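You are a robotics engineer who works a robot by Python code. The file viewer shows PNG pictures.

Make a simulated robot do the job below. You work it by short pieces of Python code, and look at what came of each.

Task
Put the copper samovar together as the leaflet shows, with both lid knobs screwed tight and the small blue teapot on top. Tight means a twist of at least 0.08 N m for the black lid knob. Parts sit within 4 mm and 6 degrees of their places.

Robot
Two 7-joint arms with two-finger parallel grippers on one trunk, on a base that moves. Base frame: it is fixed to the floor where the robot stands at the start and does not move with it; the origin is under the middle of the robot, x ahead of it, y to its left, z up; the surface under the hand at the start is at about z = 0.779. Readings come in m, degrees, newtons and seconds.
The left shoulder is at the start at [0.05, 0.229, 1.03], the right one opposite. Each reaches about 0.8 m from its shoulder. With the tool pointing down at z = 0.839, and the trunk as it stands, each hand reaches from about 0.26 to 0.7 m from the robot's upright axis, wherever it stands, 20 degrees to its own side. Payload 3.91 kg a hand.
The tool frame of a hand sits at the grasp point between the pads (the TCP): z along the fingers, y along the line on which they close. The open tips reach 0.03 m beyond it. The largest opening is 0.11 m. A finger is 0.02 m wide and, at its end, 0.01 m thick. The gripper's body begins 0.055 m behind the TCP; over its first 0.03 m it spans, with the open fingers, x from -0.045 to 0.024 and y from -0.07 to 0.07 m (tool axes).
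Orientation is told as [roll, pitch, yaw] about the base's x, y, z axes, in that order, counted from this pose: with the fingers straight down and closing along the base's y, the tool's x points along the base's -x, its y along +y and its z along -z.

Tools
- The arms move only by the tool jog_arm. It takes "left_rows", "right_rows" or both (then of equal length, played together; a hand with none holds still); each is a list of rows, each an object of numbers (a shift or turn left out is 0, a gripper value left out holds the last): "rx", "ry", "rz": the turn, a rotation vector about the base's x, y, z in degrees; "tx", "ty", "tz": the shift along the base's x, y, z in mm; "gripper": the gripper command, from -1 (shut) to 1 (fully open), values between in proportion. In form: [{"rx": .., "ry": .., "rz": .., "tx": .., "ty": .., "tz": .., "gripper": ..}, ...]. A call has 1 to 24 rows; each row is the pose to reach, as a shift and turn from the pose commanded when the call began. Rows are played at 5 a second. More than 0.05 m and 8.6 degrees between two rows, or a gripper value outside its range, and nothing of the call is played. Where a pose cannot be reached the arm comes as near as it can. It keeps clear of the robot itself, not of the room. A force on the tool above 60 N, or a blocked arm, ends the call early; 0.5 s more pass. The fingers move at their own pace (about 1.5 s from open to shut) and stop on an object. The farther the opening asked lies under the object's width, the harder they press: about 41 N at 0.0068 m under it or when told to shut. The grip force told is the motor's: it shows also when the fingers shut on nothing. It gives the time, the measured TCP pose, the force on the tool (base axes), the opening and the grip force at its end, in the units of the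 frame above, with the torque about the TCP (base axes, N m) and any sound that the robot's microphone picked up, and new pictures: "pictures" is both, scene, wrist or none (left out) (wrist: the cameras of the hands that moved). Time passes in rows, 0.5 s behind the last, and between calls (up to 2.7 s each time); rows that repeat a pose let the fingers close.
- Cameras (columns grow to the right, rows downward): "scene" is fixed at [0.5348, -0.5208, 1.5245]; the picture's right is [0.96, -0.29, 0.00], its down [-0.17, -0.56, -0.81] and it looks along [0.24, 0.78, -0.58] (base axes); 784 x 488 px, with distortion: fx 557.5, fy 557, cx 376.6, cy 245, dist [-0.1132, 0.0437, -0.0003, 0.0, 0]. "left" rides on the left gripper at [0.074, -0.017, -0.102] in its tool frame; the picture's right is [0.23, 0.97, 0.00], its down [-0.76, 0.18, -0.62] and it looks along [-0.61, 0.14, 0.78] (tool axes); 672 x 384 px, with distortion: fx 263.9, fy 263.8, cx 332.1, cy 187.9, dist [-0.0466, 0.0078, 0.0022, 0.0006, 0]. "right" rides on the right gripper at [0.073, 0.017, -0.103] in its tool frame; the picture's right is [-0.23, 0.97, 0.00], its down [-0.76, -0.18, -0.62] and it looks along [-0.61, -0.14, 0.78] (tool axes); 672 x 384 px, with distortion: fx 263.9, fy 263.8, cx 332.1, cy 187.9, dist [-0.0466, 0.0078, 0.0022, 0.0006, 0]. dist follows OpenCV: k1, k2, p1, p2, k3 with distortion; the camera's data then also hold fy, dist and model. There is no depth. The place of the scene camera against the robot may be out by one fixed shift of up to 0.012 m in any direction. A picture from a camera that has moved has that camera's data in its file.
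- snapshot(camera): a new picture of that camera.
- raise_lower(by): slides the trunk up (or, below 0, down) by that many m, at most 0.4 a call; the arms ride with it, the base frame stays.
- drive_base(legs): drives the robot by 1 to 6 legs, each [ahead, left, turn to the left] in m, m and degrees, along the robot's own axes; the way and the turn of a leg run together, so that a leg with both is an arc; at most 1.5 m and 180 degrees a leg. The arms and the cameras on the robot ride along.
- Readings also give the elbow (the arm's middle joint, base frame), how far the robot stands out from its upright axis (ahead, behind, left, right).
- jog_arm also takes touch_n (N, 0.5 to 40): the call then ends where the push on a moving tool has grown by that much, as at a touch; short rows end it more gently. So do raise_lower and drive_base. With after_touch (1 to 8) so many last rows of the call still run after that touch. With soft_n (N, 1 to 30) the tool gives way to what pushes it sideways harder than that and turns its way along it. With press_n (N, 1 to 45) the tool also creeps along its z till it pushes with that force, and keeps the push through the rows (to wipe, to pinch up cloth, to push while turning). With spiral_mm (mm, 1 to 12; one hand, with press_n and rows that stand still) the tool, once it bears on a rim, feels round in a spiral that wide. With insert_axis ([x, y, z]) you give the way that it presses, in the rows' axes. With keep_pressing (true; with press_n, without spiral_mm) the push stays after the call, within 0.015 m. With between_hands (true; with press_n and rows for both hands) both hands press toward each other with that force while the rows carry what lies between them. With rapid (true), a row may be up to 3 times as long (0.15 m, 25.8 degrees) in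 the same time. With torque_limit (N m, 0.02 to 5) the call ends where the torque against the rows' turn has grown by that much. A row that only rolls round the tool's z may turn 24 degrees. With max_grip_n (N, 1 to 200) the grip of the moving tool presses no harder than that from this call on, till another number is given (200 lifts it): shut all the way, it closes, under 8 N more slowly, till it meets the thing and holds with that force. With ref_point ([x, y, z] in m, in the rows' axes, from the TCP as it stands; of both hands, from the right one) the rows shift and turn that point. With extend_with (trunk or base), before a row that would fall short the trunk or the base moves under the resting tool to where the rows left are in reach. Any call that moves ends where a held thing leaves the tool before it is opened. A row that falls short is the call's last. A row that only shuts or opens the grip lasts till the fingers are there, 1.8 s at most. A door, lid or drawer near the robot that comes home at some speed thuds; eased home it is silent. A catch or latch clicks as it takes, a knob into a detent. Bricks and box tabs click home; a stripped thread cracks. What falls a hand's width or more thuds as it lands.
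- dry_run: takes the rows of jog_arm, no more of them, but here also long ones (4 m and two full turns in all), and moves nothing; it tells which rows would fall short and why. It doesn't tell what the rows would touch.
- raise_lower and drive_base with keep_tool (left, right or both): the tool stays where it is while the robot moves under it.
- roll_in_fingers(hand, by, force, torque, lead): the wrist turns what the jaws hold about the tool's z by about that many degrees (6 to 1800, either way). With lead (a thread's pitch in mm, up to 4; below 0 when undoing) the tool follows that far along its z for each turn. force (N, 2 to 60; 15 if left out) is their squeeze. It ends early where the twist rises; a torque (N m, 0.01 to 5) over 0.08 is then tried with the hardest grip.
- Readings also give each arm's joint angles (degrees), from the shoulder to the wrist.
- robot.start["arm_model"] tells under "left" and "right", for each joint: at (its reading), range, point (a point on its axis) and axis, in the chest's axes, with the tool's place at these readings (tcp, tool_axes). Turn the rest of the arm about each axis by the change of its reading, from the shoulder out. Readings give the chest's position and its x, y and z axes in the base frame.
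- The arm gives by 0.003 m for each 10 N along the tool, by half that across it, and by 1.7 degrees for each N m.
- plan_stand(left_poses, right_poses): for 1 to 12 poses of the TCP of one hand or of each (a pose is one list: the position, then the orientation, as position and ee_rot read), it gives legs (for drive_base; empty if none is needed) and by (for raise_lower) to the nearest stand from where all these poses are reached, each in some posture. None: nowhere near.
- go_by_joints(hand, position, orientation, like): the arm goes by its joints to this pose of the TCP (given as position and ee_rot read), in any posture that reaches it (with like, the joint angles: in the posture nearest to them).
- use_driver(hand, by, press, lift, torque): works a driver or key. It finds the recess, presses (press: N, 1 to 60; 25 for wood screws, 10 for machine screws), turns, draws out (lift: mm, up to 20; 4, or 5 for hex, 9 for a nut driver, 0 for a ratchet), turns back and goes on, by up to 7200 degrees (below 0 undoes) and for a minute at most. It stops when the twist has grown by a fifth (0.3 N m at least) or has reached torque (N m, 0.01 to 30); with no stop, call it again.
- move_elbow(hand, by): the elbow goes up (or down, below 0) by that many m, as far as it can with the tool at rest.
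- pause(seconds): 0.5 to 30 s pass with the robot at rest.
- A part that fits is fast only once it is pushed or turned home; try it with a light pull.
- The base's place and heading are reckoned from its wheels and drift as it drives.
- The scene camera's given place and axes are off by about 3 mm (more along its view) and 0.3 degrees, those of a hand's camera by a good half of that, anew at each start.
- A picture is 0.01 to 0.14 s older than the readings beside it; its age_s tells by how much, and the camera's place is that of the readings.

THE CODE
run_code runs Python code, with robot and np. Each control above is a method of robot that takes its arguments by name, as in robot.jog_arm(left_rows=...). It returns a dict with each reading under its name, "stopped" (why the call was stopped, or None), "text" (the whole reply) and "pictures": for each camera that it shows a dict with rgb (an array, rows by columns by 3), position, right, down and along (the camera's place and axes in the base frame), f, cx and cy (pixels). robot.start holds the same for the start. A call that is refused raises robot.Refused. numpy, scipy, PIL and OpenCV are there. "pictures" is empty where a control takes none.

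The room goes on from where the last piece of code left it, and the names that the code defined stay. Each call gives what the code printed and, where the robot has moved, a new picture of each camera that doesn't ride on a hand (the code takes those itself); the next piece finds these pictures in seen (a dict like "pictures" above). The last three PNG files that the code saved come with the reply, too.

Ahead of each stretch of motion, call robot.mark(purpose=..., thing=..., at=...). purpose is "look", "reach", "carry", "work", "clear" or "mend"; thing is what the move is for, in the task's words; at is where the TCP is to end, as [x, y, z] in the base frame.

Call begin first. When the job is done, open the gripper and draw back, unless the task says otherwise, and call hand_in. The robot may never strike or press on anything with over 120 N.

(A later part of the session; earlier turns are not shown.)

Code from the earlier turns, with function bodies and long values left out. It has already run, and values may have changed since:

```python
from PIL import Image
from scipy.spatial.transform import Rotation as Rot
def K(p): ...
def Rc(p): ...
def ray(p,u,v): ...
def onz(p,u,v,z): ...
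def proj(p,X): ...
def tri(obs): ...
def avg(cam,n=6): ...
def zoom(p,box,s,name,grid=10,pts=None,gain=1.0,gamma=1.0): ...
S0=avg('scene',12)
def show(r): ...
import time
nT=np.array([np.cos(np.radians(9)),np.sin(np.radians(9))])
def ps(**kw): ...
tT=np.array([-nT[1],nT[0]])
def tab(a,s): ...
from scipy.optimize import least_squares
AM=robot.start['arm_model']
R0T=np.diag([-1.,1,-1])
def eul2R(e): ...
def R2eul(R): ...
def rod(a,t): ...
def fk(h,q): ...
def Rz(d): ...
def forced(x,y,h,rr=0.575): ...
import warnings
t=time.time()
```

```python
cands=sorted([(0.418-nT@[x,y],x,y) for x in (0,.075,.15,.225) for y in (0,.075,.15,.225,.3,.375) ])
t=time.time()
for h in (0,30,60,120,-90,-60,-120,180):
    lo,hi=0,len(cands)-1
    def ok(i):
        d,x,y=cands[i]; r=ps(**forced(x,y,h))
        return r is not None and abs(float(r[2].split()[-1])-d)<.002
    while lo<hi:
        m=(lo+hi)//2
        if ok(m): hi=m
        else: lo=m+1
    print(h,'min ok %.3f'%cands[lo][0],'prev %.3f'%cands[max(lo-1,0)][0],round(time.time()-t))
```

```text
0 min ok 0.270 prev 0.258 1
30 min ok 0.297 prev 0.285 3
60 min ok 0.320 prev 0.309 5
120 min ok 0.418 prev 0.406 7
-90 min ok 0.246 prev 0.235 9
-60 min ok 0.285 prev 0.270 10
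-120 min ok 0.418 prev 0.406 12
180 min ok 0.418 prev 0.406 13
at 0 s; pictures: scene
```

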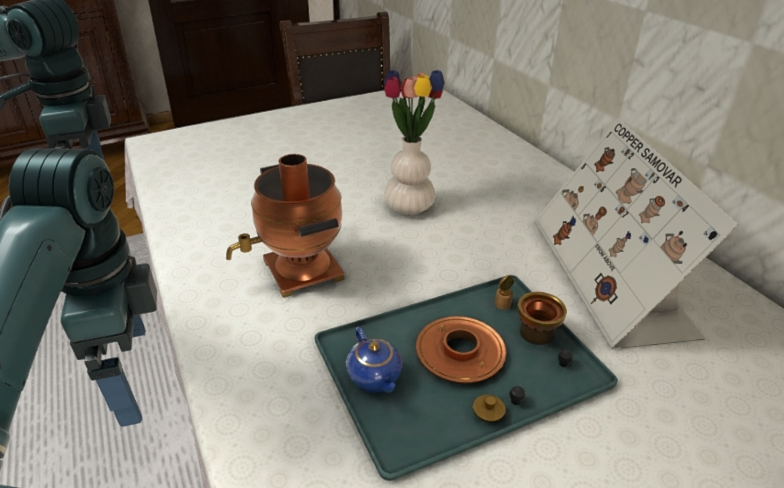

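```python
def circ(c,r,n=60):
    t=np.linspace(0,2*np.pi,n,endpoint=False); return np.c_[c[0]+r*np.cos(t),c[1]+r*np.sin(t),np.full(n,c[2])]
cx,cy=0.6587,0.4287
def zfit(p,u,v,xy):
    d=ray(p,u,v);o=np.array(p['position']); s=(np.array(xy)-o[:2])@d[:2]/(d[:2]@d[:2]); return o+s*d
print(zfit(S0,292.2,159.5,(cx,cy)),zfit(S0,294,182,(cx,cy)))
def Rtool(yaw,tilt=0): return Rz(yaw)@eul2R([0,-tilt,0])
def rowto(p0,R0,p,R,g=None):
    d=(np.array(p)-p0)*1000; rv=Rot.from_matrix(R@R0.T).as_rotvec(degrees=True)
    r=dict(tx=float(d[0]),ty=float(d[1]),tz=float(d[2]),rx=float(rv[0]),ry=float(rv[1]),rz=float(rv[2]))
    if g is not None: r['gripper']=float(g)
    return r
p0=np.array(robot.start['right_position']);Rr0=eul2R(robot.start['right_ee_rot'])
def hyp(sb,dist,seq,h=99):
    b=np.r_[tab(-dist,sb),0]
    rows=[rowto(p0,Rr0,Rz(-h)@(np.array(p)-b),Rz(-h)@R) for p,R in seq]
    return robot.dry_run(right_rows=rows)
seq=[([.48,.3,1.15],Rtool(50,15)),([.8,.17,1.05],Rtool(25,35)),([1.0,.19,.85],Rtool(25,35)),([.8,.17,1.0],Rtool(20,35)),([.53,.40,.96],Rtool(9,35)),([.55,.2,1.0],Rtool(9,15)),
([.883,.105,.83],Rtool(9,0)),([.8,.2,1.1],Rtool(9,0)),([.659,.429,1.1],Rtool(9,0)),([.8,.2,1.1],Rtool(9,0)),([.925,-.025,.82],Rtool(9,0)),([.8,.2,1.1],Rtool(9,0)),([.667,.375,1.06],Rtool(9,0)),([.8,.2,1.1],Rtool(9,0)),([1.045,.023,.82],Rtool(9,12)),([.8,.2,1.1],Rtool(9,12)),([.65,.483,1.06],Rtool(9,12)),([.72,.105,1.0],Rtool(9,0)),([.72,.105,.83],Rtool(9,0)),([.72,.15,1.15],Rtool(9,0)),([.659,.429,1.18],Rtool(9,0))]
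for sb in (-0.08,-0.14,-0.2):
    r=hyp(sb,0.225,seq); print(sb,r['text'],[k for k in r])
```

```text
[0.6585 0.4287 1.0439] [0.6579 0.4288 0.9953]
Traceback (most recent call last):
  File "code10", line 22, in <module>
    r=hyp(sb,0.225,seq); print(sb,r['text'],[k for k in r])
  File "code10", line 18, in hyp
    return robot.dry_run(right_rows=rows)
           ~~~~~~~~~~~~~^^^^^^^^^^^^^^^^^
Refused: row 14 goes too far
at 0 s; pictures: scene
```

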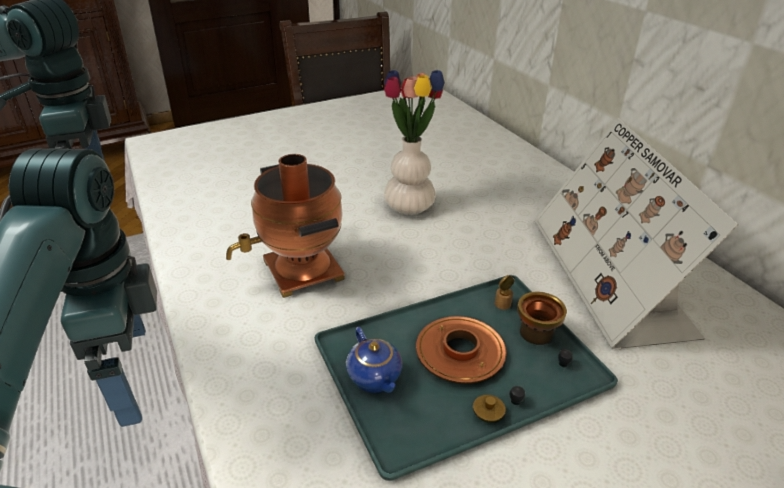

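```python
for sb in (-0.08,-0.14,-0.2):
  for sq in (seq[:9],[seq[0]]+seq[9:17],[seq[0]]+seq[17:]):
    r=hyp(sb,0.225,sq); print(sb,r['text'])
print([k for k in r])
```

```text
-0.08 right hand would fall short: row 1, 2, 3, 4, 5, 6, 7, 8, 9 (row 1: joint 1, 6 at its end (1 is at the shoulder); short by 0.009 m and 2.0 degrees; another posture of the arm reaches the last pose; with extend_with the robot looks for a place from which the rows are in reach)
-0.08 right hand would fall short: row 1, 2, 3, 4, 5, 6, 7, 8, 9 (row 1: joint 1, 6 at its end (1 is at the shoulder); short by 0.009 m and 2.0 degrees; another posture of the arm reaches the last pose; with extend_with the robot looks for a place from which the rows are in reach)
-0.08 right hand would fall short: row 1, 2, 3, 4, 5 (row 1: joint 1, 6 at its end (1 is at the shoulder); short by 0.009 m and 2.0 degrees; another posture of the arm reaches the last pose; with extend_with the robot looks for a place from which the rows are in reach)
-0.14 right hand would fall short: row 2, 3, 4, 5, 6, 7, 8, 9 (row 2: joint 1, 6 at its end (1 is at the shoulder); short by 0.3 m and 27.0 degrees; another posture of the arm reaches the last pose; with extend_with the robot looks for a place from which the rows are in reach)
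-0.14 right hand would fall short: row 2, 3, 4, 5, 6, 7, 8, 9 (row 2: joint 1, 6 at its end (1 is at the shoulder); short by 0.28 m and 36.0 degrees; another posture of the arm reaches the last pose; with extend_with the robot looks for a place from which the rows are in reach)
-0.14 right hand would fall short: row 2, 3, 4, 5 (row 2: joint 1, 6 at its end (1 is at the shoulder); short by 0.281 m and 35.0 degrees; another posture of the arm reaches the last pose; with extend_with the robot looks for a place from which the rows are in reach)
-0.2 right hand would fall short: row 2, 3, 4, 5, 7, 8, 9 (row 2: joint 1, 6 at its end (1 is at the shoulder); short by 0.218 m and 19.0 degrees; another posture of the arm reaches the last pose; with extend_with the robot looks for a place from which the rows are in reach)
-0.2 right hand would fall short: row 2, 3, 4, 5, 6, 7, 8, 9 (row 2: joint 1, 6 at its end (1 is at the shoulder); short by 0.194 m and 25.0 degrees; the last pose is in reach with the trunk moved by 0.05 m; with extend_with the robot looks for a place from which the rows are in reach)
-0.2 right hand would fall short: row 2, 3, 4, 5 (row 2: joint 1, 6 at its end (1 is at the shoulder); short by 0.208 m and 26.0 degrees; the last pose is in reach with the trunk moved by 0.1 m; with extend_with the robot looks for a place from which the rows are in reach)
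['stopped', 'text', 'right hand would fall short', 'pictures']
at 0 s; pictures: scene
```

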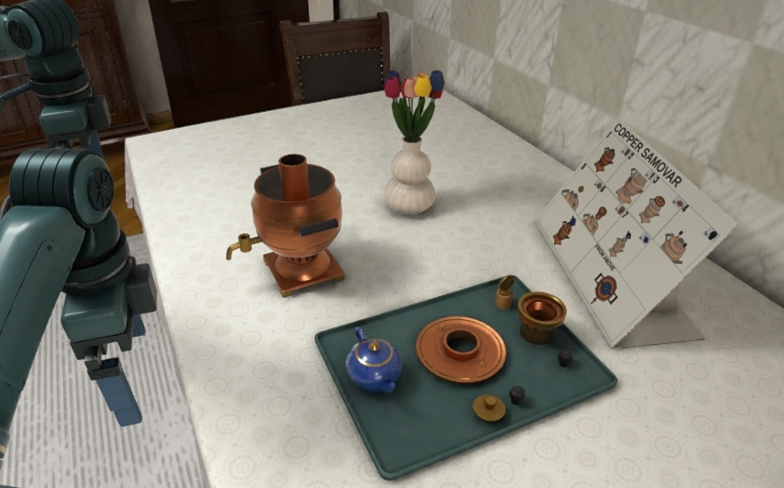

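```python
def ik(h,p,R,q0,w=0.0005):
    rg=np.array(AM[h]['range']); q0=np.array(q0,float)
    def f(q):
        a,B,_=fk(h,q); return np.r_[(a-p)*10,Rot.from_matrix(B@R.T).as_rotvec()*2,w*(q-q0)*.1]
    s=least_squares(f,np.clip(q0,rg[:,0]+1,rg[:,1]-1),bounds=(rg[:,0],rg[:,1])); a,B,pts=fk(h,s.x)
    return s.x,np.linalg.norm(a-p),np.degrees(np.linalg.norm(Rot.from_matrix(B@R.T).as_rotvec())),pts
np.set_printoptions(linewidth=170)
names='via via key via tap via lid via lidS via kA via stud via kB via stud via pot via potS'.split()
for sb,dz in ((-0.12,0.0),(-0.12,0.08)):
    b=np.r_[tab(-.225,sb),1.03+dz]; print(sb,dz)
    for n,(p,R) in zip(names,seq):
        if n=='via': continue
        q,e,ea,pts=ik('right',Rz(-99)@(np.array(p)-b),Rz(-99)@R,[0,125,85,70,0,70,0])
        print(n,np.round(q),round(e,4),round(ea,1),Rz(99)@pts[3]+b)
pl0=np.array(robot.start['left_position']);Rl0=eul2R(robot.start['left_ee_rot'])
for sb in (0.05,0.12):
    b=np.r_[tab(-.225,sb),0]
    rows=[rowto(pl0,Rl0,Rz(81)@(np.array(p)-b),Rz(81)@R) for p,R in [([.55,-.2,1.1],Rtool(-30,15))]+seq[1:9]]
    print(robot.dry_run(left_rows=rows)['text'])
```

```text
-0.12 0.0
key [104.  44.  98.  79. 107.  54. 119.] 0.0 0.0 [0.6235 0.2332 1.0781]
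tap [-30. 141.  24. 107. -80.  86. -50.] 0.0 0.0 [0.5925 0.1646 1.233 ]
lid [ -66.   51.   86.   88. -106.  104. -133.] 0.0 0.0 [ 0.7027 -0.1265  0.9549]
lidS [-30. 127.  38.  57. -64. 108. -98.] 0.0 0.0 [0.6481 0.1454 1.1908]
kA [ 79.  63.  97.  78.  96.  92. 129.] 0.0 0.0 [0.6896 0.1618 1.003 ]
stud [-19. 111.  37.  78. -73. 110. -88.] 0.0 0.0 [0.6997 0.0961 1.1425]
kB [ 79.  75. 100.  45.  99.  78. 149.] 0.0 0.0 [0.7187 0.1047 1.0149]
stud [-38. 134.  33.  56. -66.  96. -96.] 0.0 0.0 [0.6154 0.1804 1.1961]
pot [ -66.   38.   83.  126. -101.  107. -106.] 0.0 0.0 [ 0.6659 -0.1778  0.9338]
potS [ -32.  142.   26.   33.  -50.  115. -112.] 0.0 0.0 [0.586  0.1723 1.2317]
-0.12 0.08
key [ -66.   58.   66.   76. -122.   55. -141.] 0.0 0.0 [ 0.7177 -0.0913  1.042 ]
tap [-40. 142.  20. 109. -85.  76. -41.] 0.0 0.0 [0.5816 0.1974 1.2906]
lid [ -66.   49.   72.   85. -105.   90. -133.] 0.0 0.0 [ 0.6982 -0.1319  1.0278]
lidS [-31. 119.  35.  70. -67.  99. -92.] 0.0 0.0 [0.6759 0.1335 1.2374]
kA [ 79.  64. 113.  75.  91.  77. 129.] 0.0 0.0 [0.694  0.1541 1.0801]
stud [-24. 102.  38.  87. -79. 104. -85.] 0.0 0.0 [0.7176 0.0887 1.1734]
kB [ 72.  78. 128.  39.  82.  63. 151.] 0.0 0.0 [0.724  0.0864 1.0833]
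stud [-41. 129.  30.  67. -69.  87. -90.] 0.0 0.0 [0.6367 0.1774 1.2523]
pot [ -66.   35.   68.  123. -110.   94. -108.] 0.0 0.0 [ 0.6541 -0.1879  1.0046]
potS [-30. 127.  38.  57. -64. 108. -98.] 0.0 0.0 [0.6481 0.1454 1.2708]
left hand would fall short: row 5, 6, 7, 8, 9 (row 5: joint 2, 6 at its end (1 is at the shoulder); short by 0.353 m and 11.0 degrees; another posture of the arm reaches the last pose; with extend_with the robot looks for a place from which the rows are in reach)
left hand would fall short: row 5, 6, 7, 9 (row 5: joint 2, 6 at its end (1 is at the shoulder); short by 0.297 m and 9.0 degrees; another posture of the arm reaches the last pose; with extend_with the robot looks for a place from which the rows are in reach)
at 0 s; pictures: scene
```

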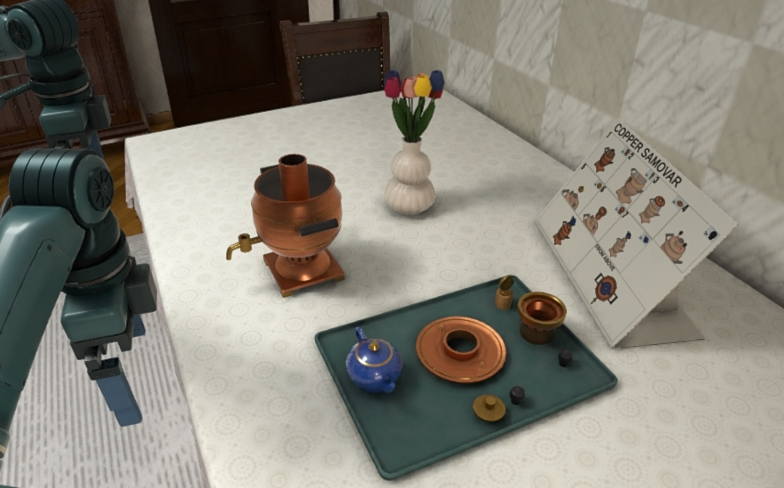

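```python
def ik_up(h,p,R,q0,sw_w=0.02):
    rg=np.array(AM[h]['range']); q0=np.array(q0,float); mid=rg.mean(1); half=(rg[:,1]-rg[:,0])/2
    def f(q):
        a,B,pts=fk(h,q); return np.r_[(a-p)*10,Rot.from_matrix(B@R.T).as_rotvec()*2,0.02*((q-mid)/half)**3*np.array([1,1,1,0,1,1,1]),sw_w*(pts[3][2]-.35)*3]
    s=least_squares(f,np.clip(q0,rg[:,0]+1,rg[:,1]-1),bounds=(rg[:,0],rg[:,1])); a,B,pts=fk(h,s.x)
    return s.x,np.linalg.norm(a-p),np.degrees(np.linalg.norm(Rot.from_matrix(B@R.T).as_rotvec())),pts
for sb,dz,seed in ((-0.12,0.0,[0,120,-80,70,0,70,-80]),(-0.12,0.08,[0,120,-80,70,0,70,-80]),(-0.18,0.08,[0,120,-80,70,0,70,-80]),(-0.18,0.08,[140,50,-140,70,-40,70,-80])):
    b=np.r_[tab(-.225,sb),1.03+dz]; print(sb,dz)
    for n,(p,R) in zip(names,seq):
        if n=='via': continue
        q,e,ea,pts=ik_up('right',Rz(-99)@(np.array(p)-b),Rz(-99)@R,seed)
        print(n,np.round(q),round(e,4),round(ea,1),Rz(99)@pts[3]+b)
```

```text
-0.12 0.0
key [  26.  122.  -80.   79.  -70.   24. -140.] 0.0 0.0 [ 0.7073 -0.0223  1.1641]
tap [-33. 137.  28. 107. -83.  90. -49.] 0.0 0.0 [0.6064 0.1681 1.2177]
lid [  36.  129.  -86.   88.  -49.   56. -143.] 0.0 0.0 [ 0.6934 -0.0665  1.178 ]
lidS [ -24.  135.   17.   57.  -49.  100. -103.] 0.0 0.0 [0.625  0.1376 1.2244]
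kA [  51.  135. -105.   78.  -49.   59. -162.] 0.0 0.0 [ 0.6829 -0.1289  1.1547]
stud [ -6. 130.   1.  78. -50.  92. -98.] 0.0 0.0 [0.6558 0.0756 1.2257]
kB [  64.  117. -104.   45.  -57.   62. -168.] 0.0 0.0 [ 0.7273 -0.069   1.0791]
stud [-36. 137.  25.  56. -61.  93. -98.] 0.0 0.0 [0.6068 0.1787 1.2072]
pot [  36.  143.  -81.  126.  -66.   46. -113.] 0.0 0.0 [ 0.6494 -0.1066  1.2215]
potS [ -32.  143.   24.   33.  -49.  115. -112.] 0.0001 0.0 [0.5846 0.1717 1.2332]
-0.12 0.08
key [  17.  113.  -83.   76.  -73.   13. -131.] 0.0 0.0 [0.7215 0.0149 1.2092]
tap [-43. 137.  26. 109. -89.  82. -41.] 0.0 0.0 [0.6022 0.1979 1.2701]
lid [  34.  120.  -94.   85.  -47.   45. -145.] 0.0 0.0 [ 0.7146 -0.0381  1.2238]
lidS [-23. 130.  10.  70. -50.  88. -99.] 0.0 0.0 [0.6454 0.1287 1.2882]
kA [  60.  128. -117.   75.  -51.   51. -162.] 0.0 0.0 [ 0.7042 -0.1195  1.1908]
stud [ -7. 127.  -6.  87. -52.  80. -96.] 0.0 0.0 [0.6684 0.077  1.2894]
kB [  89.  113. -123.   39.  -66.   58. -168.] 0.0 0.0 [ 0.7322 -0.0639  1.1003]
stud [-38. 133.  20.  67. -62.  82. -92.] 0.0 0.0 [0.6227 0.1774 1.2709]
pot [  15.  131.  -83.  123.  -66.   23. -110.] 0.0 0.0 [ 0.6781 -0.0121  1.2937]
potS [ -24.  135.   17.   57.  -49.  100. -103.] 0.0 0.0 [0.625  0.1376 1.3044]
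-0.18 0.08
key [  -1.  110.  -63.   71.  -74.   16. -125.] 0.0 0.0 [ 0.7285 -0.0053  1.2012]
tap [-52. 142.  32.  94. -88.  82. -48.] 0.0 0.0 [0.5852 0.1705 1.2526]
lid [  22.  116.  -80.   83.  -46.   46. -139.] 0.0 0.0 [ 0.7278 -0.0576  1.2195]
lidS [ -41.  135.   23.   51.  -48.   92. -103.] 0.0 0.0 [0.6211 0.1315 1.2682]
kA [  51.  123. -109.   78.  -48.   48. -156.] 0.0 0.0 [ 0.7237 -0.14    1.2014]
stud [-25. 129.   9.  73. -51.  82. -98.] 0.0 0.0 [0.6588 0.0758 1.2781]
kB [  63.  105. -118.   42.  -44.   51. -165.] 0.0001 0.0 [ 0.747  -0.0731  1.1293]
stud [ -55.  141.   31.   43.  -58.   86. -100.] 0.0001 0.0 [0.5869 0.1771 1.2392]
pot [  10.  127.  -69.  120.  -68.   29. -101.] 0.0 0.0 [ 0.697  -0.0454  1.2793]
potS [ -45.  142.   29.   31.  -49.  106. -110.] 0.0001 0.0 [0.5888 0.1522 1.2756]
-0.18 0.08
key [  -1.  110.  -63.   71.  -74.   16. -125.] 0.0 0.0 [ 0.7285 -0.0053  1.2012]
tap [ 119.   46. -130.   94.  -98.   94.  -49.] 0.0 0.0 [0.6166 0.1721 1.2064]
lid [  22.  116.  -80.   83.  -46.   46. -139.] 0.0 0.0 [ 0.7278 -0.0576  1.2195]
lidS [ 125.   54. -117.   51.  -76.  104.  -97.] 0.0 0.0 [0.6503 0.1383 1.2137]
kA [  51.  123. -109.   78.  -48.   48. -156.] 0.0 0.0 [ 0.7237 -0.14    1.2014]
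stud [ 126.   70. -114.   73.  -82.  104.  -88.] 0.0 0.0 [0.702  0.0856 1.1766]
kB [  63.  105. -118.   42.  -44.   51. -165.] 0.0001 0.0 [ 0.747  -0.0731  1.1293]
stud [ 115.   46. -115.   43.  -85.   97.  -97.] 0.0 0.0 [0.61   0.1798 1.1991]
pot [  10.  127.  -69.  120.  -68.   29. -101.] 0.0 0.0 [ 0.697  -0.0454  1.2793]
potS [ 128.   44. -117.   31.  -77.  113. -106.] 0.0 0.0 [0.605  0.1596 1.2479]
at 0 s; pictures: none, as the robot has not moved
```

```python
for x,y,h in [(0.15,-0.15,90),(0.15,-0.075,90),(-0.3,0,90),(-0.225,0.3,90),(0,0.45,90),(-0.15,-0.3,90)]:
    print(x,y,ps(**forced(x,y,h)))
```

```text
0.15 -0.15 ([[0.15, -0.15, 0.0], [0.0, 0.0, 90.0]], 0.0, 'dist to edge 0.293')
0.15 -0.075 ([[0.15, -0.075, 0.0], [0.0, 0.0, 90.0]], 0.0, 'dist to edge 0.282')
-0.3 0 ([[-0.3, 0.0, 0.0], [0.0, 0.0, 90.0]], 0.0, 'dist to edge 0.714')
-0.225 0.3 ([[-0.225, 0.3, 0.0], [0.0, 0.0, 90.0]], 0.0, 'dist to edge 0.593')
0 0.45 ([[0.0, 0.45, 0.0], [0.0, 0.0, 90.0]], 0.0, 'dist to edge 0.348')
-0.15 -0.3 ([[-0.15, -0.3, 0.0], [0.0, 0.0, 90.0]], 0.0, 'dist to edge 0.613')
at 0 s; pictures: scene
```

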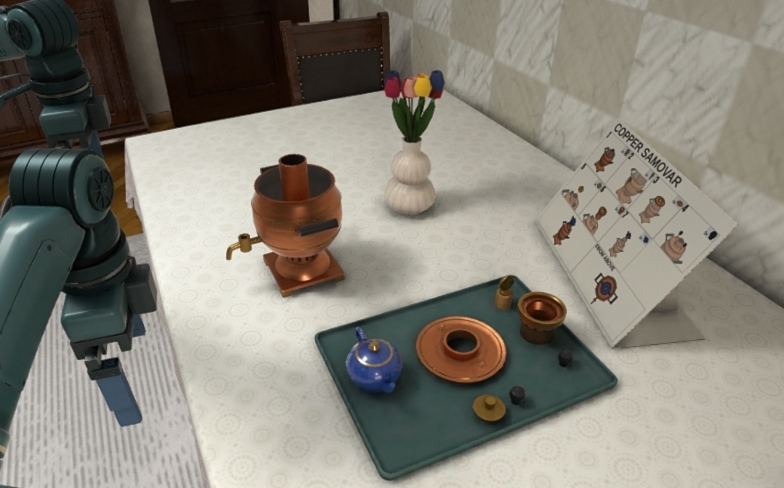

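```python
robot.mark(purpose='reach',thing='tap key',at=[0.229,0.332,1.19])
r=robot.raise_lower(by=0.08); print(r['stopped'],r['right_position'])
r=robot.drive_base(legs=[[0,0,98.9],[-0.12,-0.19,0]]); print(r['text'])
```

```text
None [0.4089, -0.0904, 1.1916]
time_s: 8.4
left_position: [-0.0716, 0.2236, 1.2475]
left_ee_rot: [0.0, 0.0, 99.3]
left_force: [-0.5, 0.1, -0.3]
left_moment: [0.02, -0.01, 0.02]
left_grip_width: 0.1097
left_grasp_force: 0.1
left_joint angles: [-12.7, 144.0, 46.3, 93.8, 145.4, -102.0, 39.6]
left_elbow: [-0.2098, -0.0323, 1.3595]
right_position: [0.2283, 0.3292, 1.1916]
right_ee_rot: [-0.1, 0.1, 99.3]
right_force: [-0.6, -0.2, 0.3]
right_moment: [-0.05, 0.0, -0.01]
right_grip_width: 0.11
right_grasp_force: 0.0
right_joint angles: [122.5, 25.2, -83.2, 87.0, -60.0, 110.6, -110.7]
right_elbow: [0.4977, 0.2586, 1.2679]
trunk travel left (down, up): [-0.33, 0.173]
robot x, y, heading: [0.2068, -0.0866, 99.1]
stands out: [0.452, 0.295, 0.474, 0.407]
chest position: [0.2065, -0.0869, 1.1102]
chest axes: [[-0.161, 0.987, 0.0001], [-0.987, -0.161, 0.0002], [0.0002, -0.0001, 1.0]]
at 8 s; pictures: scene
```

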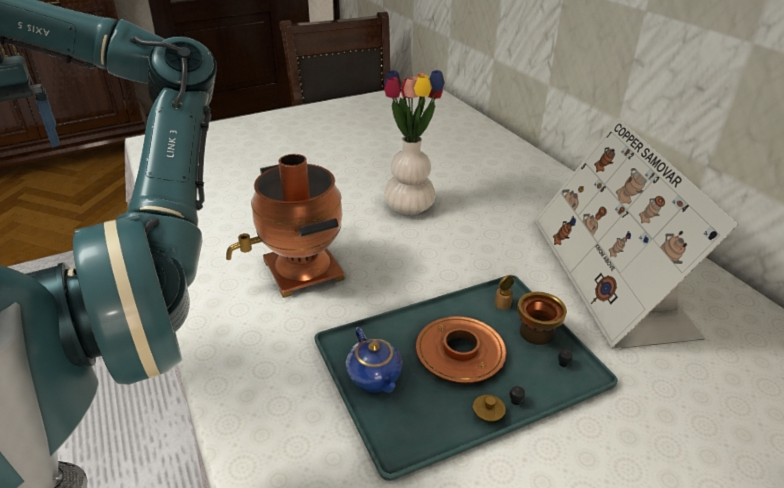

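```python
ST=r
def chest(st): return np.array(st['chest position']),np.array(st['chest axes']).T
def wfk(q,st=None):
    c,A=chest(st or ST); p,R,pts=fk('right',q); return c+A@p,A@R,pts@A.T+c
def wik(p,R,seed,st=None,**kw):
    c,A=chest(st or ST); q,e,ea,pts=ik_up('right',A.T@(np.array(p)-c),A.T@R,seed,**kw); return q,e,ea,pts@A.T+c
qa=np.array(ST['right_joint angles']); print(wfk(qa)[0],ST['right_position'])
pv=[0.80,0.13,1.13]; Rv=Rtool(20,15)
qb,e,ea,pts=wik(pv,Rv,[0,120,-60,70,-50,50,-120]); print(qb,e,ea)
for s in np.linspace(0,1,11):
    p,R,pts=wfk(qa+(qb-qa)*s); print(np.round(p,3),np.round(R[:,2],2),np.round(pts[3],3),np.round(pts[5],3))
```

```text
[0.2298 0.3294 1.1924] [0.2283, 0.3292, 1.1916]
[  59.7376  141.9053  -49.2451  104.9083  -73.5006   93.4008 -127.7198] 1.8987269348599383e-05 0.002373073653733892
[0.23  0.329 1.192] [-0.  0. -1.] [0.498 0.257 1.267] [0.23  0.329 1.382]
[0.287 0.361 1.175] [-0.14 -0.06 -0.99] [0.555 0.255 1.228] [0.313 0.372 1.363]
[0.35  0.384 1.151] [-0.26 -0.07 -0.96] [0.608 0.237 1.19 ] [0.399 0.397 1.334]
[0.418 0.394 1.123] [-0.34 -0.05 -0.94] [0.654 0.203 1.156] [0.483 0.404 1.301]
[0.489 0.389 1.095] [-0.39 -0.01 -0.92] [0.691 0.157 1.132] [0.563 0.391 1.27 ]
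[0.559 0.37  1.071] [-0.39  0.05 -0.92] [0.718 0.101 1.119] [0.633 0.36  1.246]
[0.626 0.336 1.055] [-0.34  0.11 -0.93] [0.732 0.04  1.12 ] [0.691 0.316 1.233]
[0.687 0.291 1.051] [-0.25  0.15 -0.96] [ 0.733 -0.021  1.135] [0.734 0.263 1.233]
[0.738 0.239 1.062] [-0.11  0.17 -0.98] [ 0.721 -0.078  1.161] [0.759 0.207 1.248]
[0.777 0.183 1.088] [ 0.06  0.14 -0.99] [ 0.695 -0.126  1.198] [0.766 0.156 1.276]
[0.8  0.13 1.13] [ 0.24  0.09 -0.97] [ 0.657 -0.161  1.24 ] [0.754 0.113 1.314]
at 8 s; pictures: none, as the robot has not moved
```

```python
for pv,Rv in [([0.80,0.13,1.20],Rtool(20,15)),([0.85,0.10,1.18],Rtool(20,30)),([0.85,0.14,1.2],Rtool(25,35)),([0.80,0.05,1.18],Rtool(20,20))]:
  for seed in ([0,120,-60,70,-50,50,-120],):
    for w in (0.02,0.005):
        qb,e,ea,pts=wik(pv,Rv,seed,sw_w=w); print(pv,np.round(qb),round(e,4))
        print(np.round([wfk(qa+(qb-qa)*s)[0] for s in np.linspace(0.3,.9,7)],3).tolist())
```

```text
[0.8, 0.13, 1.2] [  53.  141.  -37.   95.  -70.  102. -131.] 0.0
[[0.427, 0.395, 1.131], [0.502, 0.39, 1.106], [0.577, 0.368, 1.086], [0.647, 0.331, 1.077], [0.709, 0.283, 1.082], [0.757, 0.23, 1.105], [0.788, 0.176, 1.145]]
[0.8, 0.13, 1.2] [  56.  138.  -36.   95.  -73.  106. -130.] 0.0
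[[0.425, 0.395, 1.139], [0.5, 0.39, 1.115], [0.574, 0.37, 1.096], [0.644, 0.334, 1.087], [0.705, 0.288, 1.091], [0.754, 0.234, 1.111], [0.786, 0.179, 1.148]]
[0.85, 0.1, 1.18] [  68.  143.  -46.  102.  -87.   94. -135.] 0.0
[[0.431, 0.405, 1.143], [0.508, 0.403, 1.12], [0.587, 0.384, 1.1], [0.663, 0.348, 1.087], [0.731, 0.297, 1.087], [0.787, 0.236, 1.101], [0.828, 0.168, 1.132]]
[0.85, 0.1, 1.18] [  73.  139.  -44.  102.  -92.  100. -135.] 0.0
[[0.429, 0.403, 1.156], [0.506, 0.402, 1.136], [0.584, 0.385, 1.118], [0.658, 0.351, 1.106], [0.727, 0.302, 1.104], [0.784, 0.241, 1.114], [0.826, 0.172, 1.139]]
[0.85, 0.14, 1.2] [  64.  140.  -42.  101.  -88.   90. -136.] 0.0
[[0.422, 0.41, 1.143], [0.499, 0.411, 1.121], [0.578, 0.396, 1.102], [0.655, 0.364, 1.091], [0.725, 0.319, 1.093], [0.784, 0.262, 1.111], [0.827, 0.2, 1.147]]
[0.85, 0.14, 1.2] [  69.  135.  -40.  101.  -93.   96. -136.] 0.0
[[0.419, 0.408, 1.155], [0.495, 0.41, 1.136], [0.573, 0.397, 1.119], [0.649, 0.368, 1.109], [0.719, 0.324, 1.109], [0.779, 0.268, 1.124], [0.824, 0.205, 1.154]]
[0.8, 0.05, 1.18] [  73.  147.  -43.  105.  -79.  107. -135.] 0.0
[[0.441, 0.386, 1.156], [0.517, 0.376, 1.136], [0.591, 0.35, 1.119], [0.659, 0.308, 1.108], [0.717, 0.253, 1.106], [0.762, 0.188, 1.118], [0.79, 0.119, 1.142]]
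[0.8, 0.05, 1.18] [  76.  144.  -41.  105.  -82.  111. -135.] 0.0
[[0.439, 0.384, 1.162], [0.515, 0.375, 1.145], [0.589, 0.35, 1.128], [0.656, 0.309, 1.118], [0.715, 0.255, 1.115], [0.76, 0.19, 1.124], [0.789, 0.12, 1.146]]
at 8 s; pictures: none, as the robot has not moved
```

```python
from scipy.spatial.transform import Slerp
CMD={'p':np.array(ST['right_position']),'R':eul2R(ST['right_ee_rot'])}
def sync(st=None):
    st=st or ST; CMD['p']=np.array(st['right_position']); CMD['R']=eul2R(st['right_ee_rot'])
def mkrows(way,step=0.042,astep=7.5,ease=True,smooth=True,nmin=1,g0=None):
    # way: list of (p,R[,g]); a rounded path through them, sampled into rows
    Ps=[CMD['p']]+[np.array(w[0],float) for w in way]; Rs=[CMD['R']]+[w[1] for w in way]
    Gs=[g0]+[(w[2] if len(w)>2 else None) for w in way]
    L=[max(np.linalg.norm(Ps[i+1]-Ps[i])/step,np.degrees(Rot.from_matrix(Rs[i+1]@Rs[i].T).magnitude())/astep,1e-3) for i in range(len(way))]
    T=np.r_[0,np.cumsum(L)]; tot=T[-1]
    n=max(int(np.ceil(tot+(1.0 if ease and tot>2 else 0))),nmin)
    wts=np.ones(n)
    if ease and n>2: wts[0]=.6; wts[-1]=.45
    ts=np.cumsum(wts)/wts.sum()*tot; ts[-1]=tot
    sl=Slerp(T,Rot.from_matrix(np.array(Rs))); Pa=np.array(Ps)
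    at=lambda t: np.array([np.interp(t,T,Pa[:,k]) for k in range(3)])
    rows=[];poses=[]
    for t in ts:
        hw=min(0.7,t,tot-t) if smooth else 0
        p=np.mean([at(t+d) for d in np.linspace(-hw,hw,5)],0); R=sl(min(t,tot)).as_matrix()
        i=min(np.searchsorted(T,t-1e-9),len(way)); g=Gs[i]
        rows.append(rowto(CMD['p'],CMD['R'],p,R,g)); poses.append((p,R))
    return rows,poses
def brief(r):
    print('t',r['time_s'],'stopped:',r['stopped']); 
    print(' pos',r['right_position'],'rot',r['right_ee_rot'],'F',r['right_force'],'M',r['right_moment'],'w',r['right_grip_width'],'gf',r['right_grasp_force'])
    print(' q',r['right_joint angles'],'elbow',r['right_elbow'],'chest',r['chest position'])
    skip=('time_s','left_','right_position','right_ee_rot','right_force:','right_moment','right_grip','right_grasp','right_joint','right_elbow','trunk travel','robot x','stands out','chest')
    for l in r['text'].split('\n'):
        if not l.startswith(skip): print('  >',l)
def go(way,dry=False,hold=0,step=0.042,astep=7.5,ease=True,smooth=True,nmin=1,**kw):
    global ST
    rows,poses=mkrows(way,step,astep,ease,smooth,nmin); rows=rows+[rows[-1]]*hold
    d=robot.dry_run(right_rows=rows)
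    bad=d.get('right hand would fall short')
    if dry or bad: print(len(rows),'rows; dry:',d['text']); return None
    r=robot.jog_arm(right_rows=rows,**kw); ST=r
    if r['stopped'] or 'press_n' in kw or 'soft_n' in kw: sync()
    else: CMD['p'],CMD['R']=poses[-1]
    brief(r); return r
for pv,Rv in [([.52,.24,1.12],Rtool(55,20)),([.56,.22,1.12],Rtool(55,20)),([.60,.2,1.12],Rtool(55,25)),([.65,.2,1.12],Rtool(50,25))]:
    go([(pv,Rv)],dry=True)
    q,e,ea,pts=wik(pv,Rv,qa,sw_w=0.005); print(np.round(q),e)
```

```text
9 rows; dry: right hand would fall short: row 9 (row 9: joint 1, 6 at its end (1 is at the shoulder); short by 0.012 m and 2.0 degrees; another posture of the arm reaches the last pose; with extend_with the robot looks for a place from which the rows are in reach)
[ 170.   81. -126.  134.  -72.  115.  -87.] 0.00849140878437647
10 rows; dry: right hand would fall short: row 8, 9, 10 (row 8: joint 1, 6 at its end (1 is at the shoulder); short by 0.003 m and 0.0 degrees; another posture of the arm reaches the last pose; with extend_with the robot looks for a place from which the rows are in reach)
[  47.  125.  -13.  135.  -65.   92. -108.] 7.827507528403366e-06
11 rows; dry: right hand would fall short: row 8, 9, 10, 11 (row 8: joint 1, 6 at its end (1 is at the shoulder); short by 0.01 m and 1.0 degrees; another posture of the arm reaches the last pose; with extend_with the robot looks for a place from which the rows are in reach)
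[  64.  128.  -27.  137.  -71.   94. -116.] 1.048613615247248e-05
12 rows; dry: right hand would fall short: row 8, 9, 10, 11, 12 (row 8: joint 1, 6 at its end (1 is at the shoulder); short by 0.015 m and 2.0 degrees; another posture of the arm reaches the last pose; with extend_with the robot looks for a place from which the rows are in reach)
[  68.  130.  -36.  131.  -76.   94. -121.] 1.1389253842360977e-05
at 8 s; pictures: scene
```

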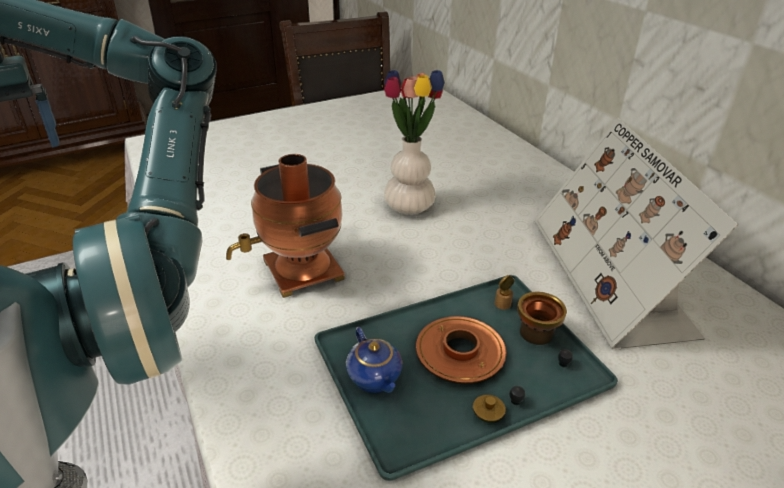

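```python
for p1,R1 in [([.49,.25,1.13],Rtool(58,18)),([.50,.22,1.13],Rtool(65,35)),([.55,.22,1.13],Rtool(70,40))]:
    go([(p1,R1)],dry=True)
    c,A=chest(ST)
    q=qa
    for pp,RR in mkrows([(p1,R1)])[1]:
        q,e,ea,pts=ik('right',A.T@(pp-c),A.T@RR,q,w=0.01)
    print(np.round(q),e)
    for pv,Rv in [([.84,.13,1.10],Rtool(20,25))]:
        qb,e,ea,pts=wik(pv,Rv,[0,120,-60,70,-50,50,-120]); print(np.round(qb))
        print(np.round([wfk(q+(qb-q)*s)[0] for s in np.linspace(0.1,.9,9)],3).tolist())
```

```text
8 rows; dry: every row is in reach
[ 151.   77. -106.  132.  -69.  115.  -85.] 0.00016074996163393518
[  64.  143.  -58.  108.  -85.   82. -128.]
[[0.501, 0.263, 1.109], [0.519, 0.273, 1.088], [0.546, 0.278, 1.066], [0.58, 0.277, 1.046], [0.621, 0.268, 1.029], [0.666, 0.25, 1.018], [0.715, 0.225, 1.017], [0.762, 0.194, 1.029], [0.805, 0.161, 1.056]]
9 rows; dry: right hand would fall short: row 9 (row 9: joint 4, 6 at its end (1 is at the shoulder); short by 0.018 m and 3.0 degrees; the last pose is in reach with the trunk moved by -0.05 m; with extend_with the robot looks for a place from which the rows are in reach)
[ 170.   82. -115.  144.  -74.  115.  -90.] 0.007403341707769377
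[  64.  143.  -58.  108.  -85.   82. -128.]
[[0.5, 0.242, 1.116], [0.512, 0.255, 1.097], [0.533, 0.264, 1.076], [0.564, 0.267, 1.055], [0.604, 0.262, 1.035], [0.651, 0.247, 1.02], [0.703, 0.223, 1.016], [0.754, 0.192, 1.025], [0.802, 0.159, 1.053]]
10 rows; dry: right hand would fall short: row 9, 10 (row 9: joint 1, 4, 6 at its end (1 is at the shoulder); short by 0.029 m and 4.0 degrees; the last pose is in reach with the trunk moved by -0.05 m; with extend_with the robot looks for a place from which the rows are in reach)
[ 112.  100.  -54.  144.  -82.  114. -113.] 0.0071162399629992506
[  64.  143.  -58.  108.  -85.   82. -128.]
[[0.571, 0.229, 1.124], [0.593, 0.233, 1.113], [0.618, 0.234, 1.102], [0.645, 0.231, 1.092], [0.676, 0.224, 1.083], [0.708, 0.214, 1.077], [0.741, 0.199, 1.075], [0.775, 0.179, 1.077], [0.808, 0.156, 1.085]]
at 8 s; pictures: scene
```

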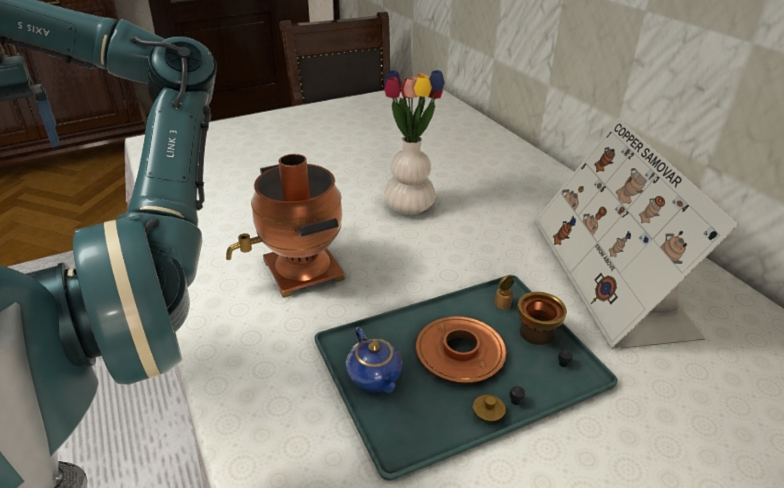

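```python
robot.mark(purpose='reach',thing='tap key',at=[0.49,0.25,1.14])
r=go([([.49,.25,1.14],Rtool(58,17))])
if r:
    W1=avg('right',4); S1=avg('scene',4); ST1=ST
    Image.fromarray(W1['rgb']).resize((1344,768),Image.BICUBIC).save('r.png')
```

```text
t 10.4 stopped: None
 pos [0.4909, 0.2484, 1.1399] rot [0.2, -16.9, 58.2] F [-0.1, 0.4, 0.2] M [0.0, 0.02, -0.01] w 0.11 gf 0.1
 q [155.3, 76.2, -109.4, 129.6, -67.0, 115.3, -86.9] elbow [0.7095, 0.094, 1.192] chest [0.2065, -0.0869, 1.1106]
  > right joints allow a turn about the tool's z of: [260.0, -80.0]
at 10 s; pictures: scene, r.png
```

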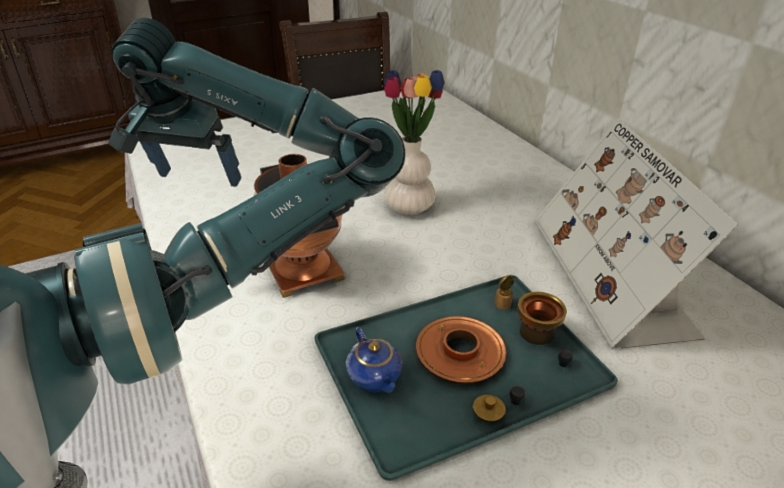

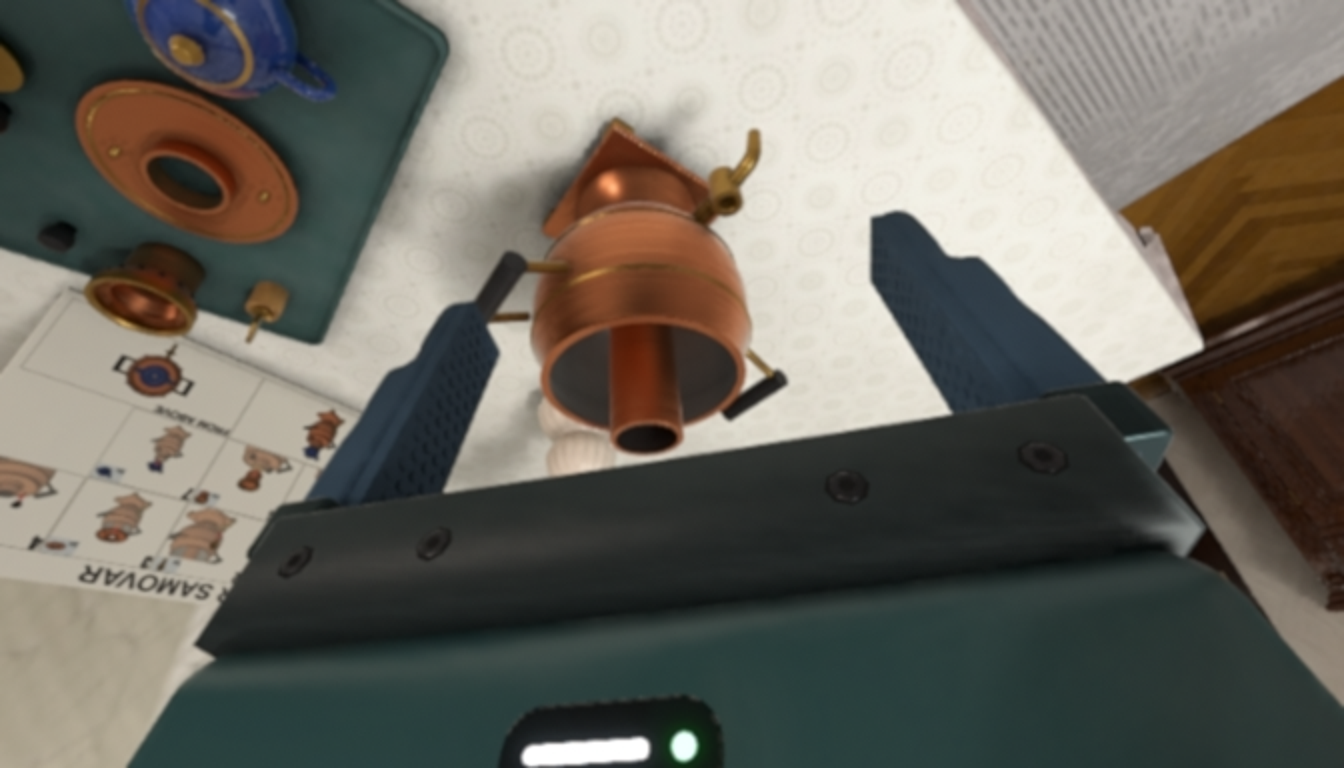

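```python
qa=np.array(ST['right_joint angles'])
for pv,Rv,qs in [([.84,.13,1.14],Rtool(15,25),None),([.86,.13,1.14],Rtool(12,35),None),([.82,.10,1.16],Rtool(12,25),None)]:
  for w in (0.02,0.003):
    qb,e,ea,pts=wik(pv,Rv,[0,120,-60,70,-50,50,-120],sw_w=w); print(pv,np.round(qb),e)
    print(np.round([wfk(qa+(qb-qa)*s)[0] for s in np.linspace(0.2,.9,8)],3).tolist())
zoom(W1,(100,125,170,185),12,'a.png',10,gamma=.8)
```

```text
[0.84, 0.13, 1.14] [  61.  142.  -50.  104.  -83.   89. -125.] 1.8141591865458382e-05
[[0.523, 0.274, 1.101], [0.552, 0.279, 1.08], [0.588, 0.277, 1.06], [0.631, 0.267, 1.044], [0.678, 0.247, 1.035], [0.726, 0.22, 1.038], [0.772, 0.188, 1.055], [0.811, 0.156, 1.089]]
[0.84, 0.13, 1.14] [  68.  137.  -49.  104.  -89.   97. -124.] 1.3431627318055343e-05
[[0.526, 0.275, 1.11], [0.555, 0.281, 1.093], [0.592, 0.28, 1.076], [0.634, 0.271, 1.062], [0.679, 0.254, 1.054], [0.726, 0.228, 1.055], [0.771, 0.196, 1.069], [0.81, 0.162, 1.097]]
[0.86, 0.13, 1.14] [  63.  142.  -53.  108.  -94.   84. -119.] 1.896462060415432e-05
[[0.524, 0.279, 1.1], [0.553, 0.286, 1.079], [0.591, 0.286, 1.058], [0.636, 0.276, 1.042], [0.686, 0.257, 1.032], [0.737, 0.229, 1.034], [0.787, 0.195, 1.052], [0.829, 0.16, 1.087]]
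[0.86, 0.13, 1.14] [  72.  137.  -52.  108. -101.   93. -120.] 1.2870922890161179e-05
[[0.527, 0.28, 1.111], [0.557, 0.288, 1.094], [0.595, 0.289, 1.078], [0.639, 0.281, 1.064], [0.687, 0.264, 1.056], [0.737, 0.238, 1.056], [0.785, 0.205, 1.069], [0.827, 0.167, 1.096]]
[0.82, 0.1, 1.16] [  65.  144.  -47.  107.  -84.   97. -123.] 2.176620932376726e-05
[[0.527, 0.269, 1.105], [0.557, 0.271, 1.087], [0.593, 0.266, 1.07], [0.635, 0.252, 1.056], [0.679, 0.23, 1.051], [0.723, 0.199, 1.056], [0.764, 0.165, 1.075], [0.798, 0.13, 1.109]]
[0.82, 0.1, 1.16] [  71.  140.  -45.  107.  -88.  103. -122.] 1.6618987341109837e-05
[[0.529, 0.269, 1.112], [0.559, 0.272, 1.097], [0.596, 0.268, 1.082], [0.637, 0.255, 1.07], [0.68, 0.234, 1.065], [0.724, 0.205, 1.069], [0.764, 0.17, 1.085], [0.797, 0.134, 1.115]]
at 10 s; pictures: a.png
```

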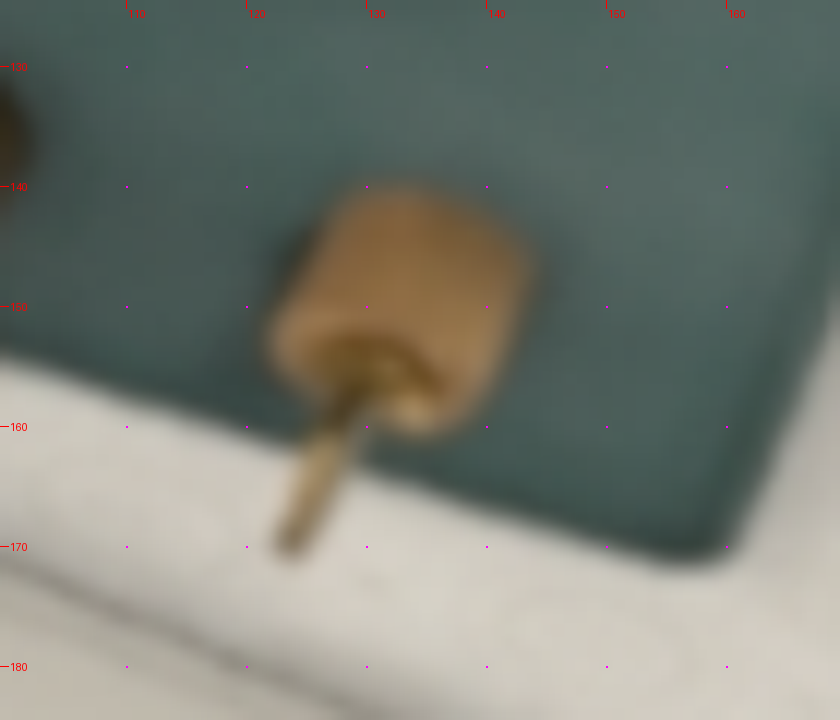

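```python
pv,Rv=[0.82,0.10,1.16],Rtool(12,25)
robot.mark(purpose='reach',thing='tap key',at=pv)
r=robot.go_by_joints(hand='right',position=pv,orientation=[float(x) for x in R2eul(Rv)],like=[68,141,-46,107,-86,100,-122]); ST=r; sync(); brief(r)
W2=avg('right',4); S2=avg('scene',4); ST2=ST
Image.fromarray(W2['rgb']).resize((1344,768),Image.BICUBIC).save('r.png')
```

```text
t 15.1 stopped: None
 pos [0.8192, 0.1, 1.1601] rot [0.2, -24.9, 12.1] F [-0.1, 0.3, 0.6] M [0.02, -0.03, 0.03] w 0.11 gf 0.1
 q [67.2, 142.7, -46.0, 106.3, -84.9, 98.6, -122.7] elbow [0.6561, -0.1811, 1.2123] chest [0.205, -0.0873, 1.1095]
at 15 s; pictures: scene, r.png
```

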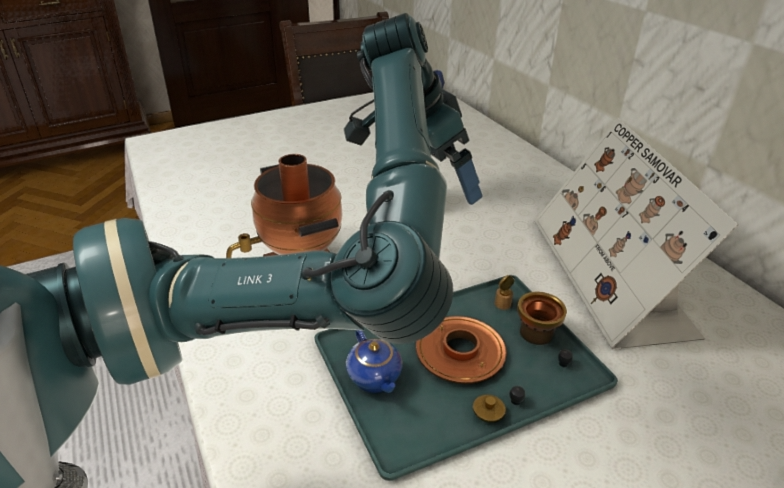

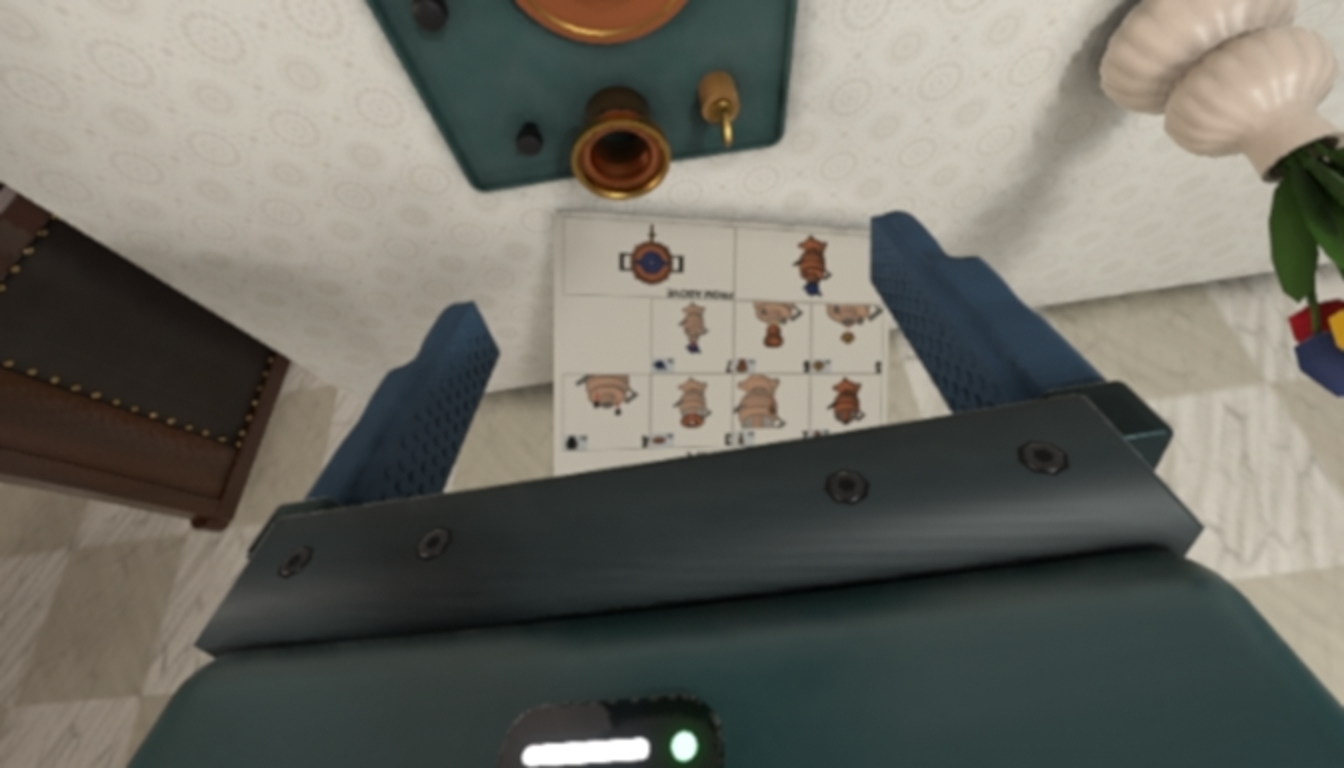

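```python
zoom(W2,(230,20,400,110),8,'a.png',10,gamma=.7)
zoom(W1,(0,0,230,190),6,'b.png',10,gamma=.7)
zoom(W1,(230,50,410,240),6,'c.png',10,gamma=.8)
```

```text
at 15 s; pictures: a.png, b.png, c.png
```

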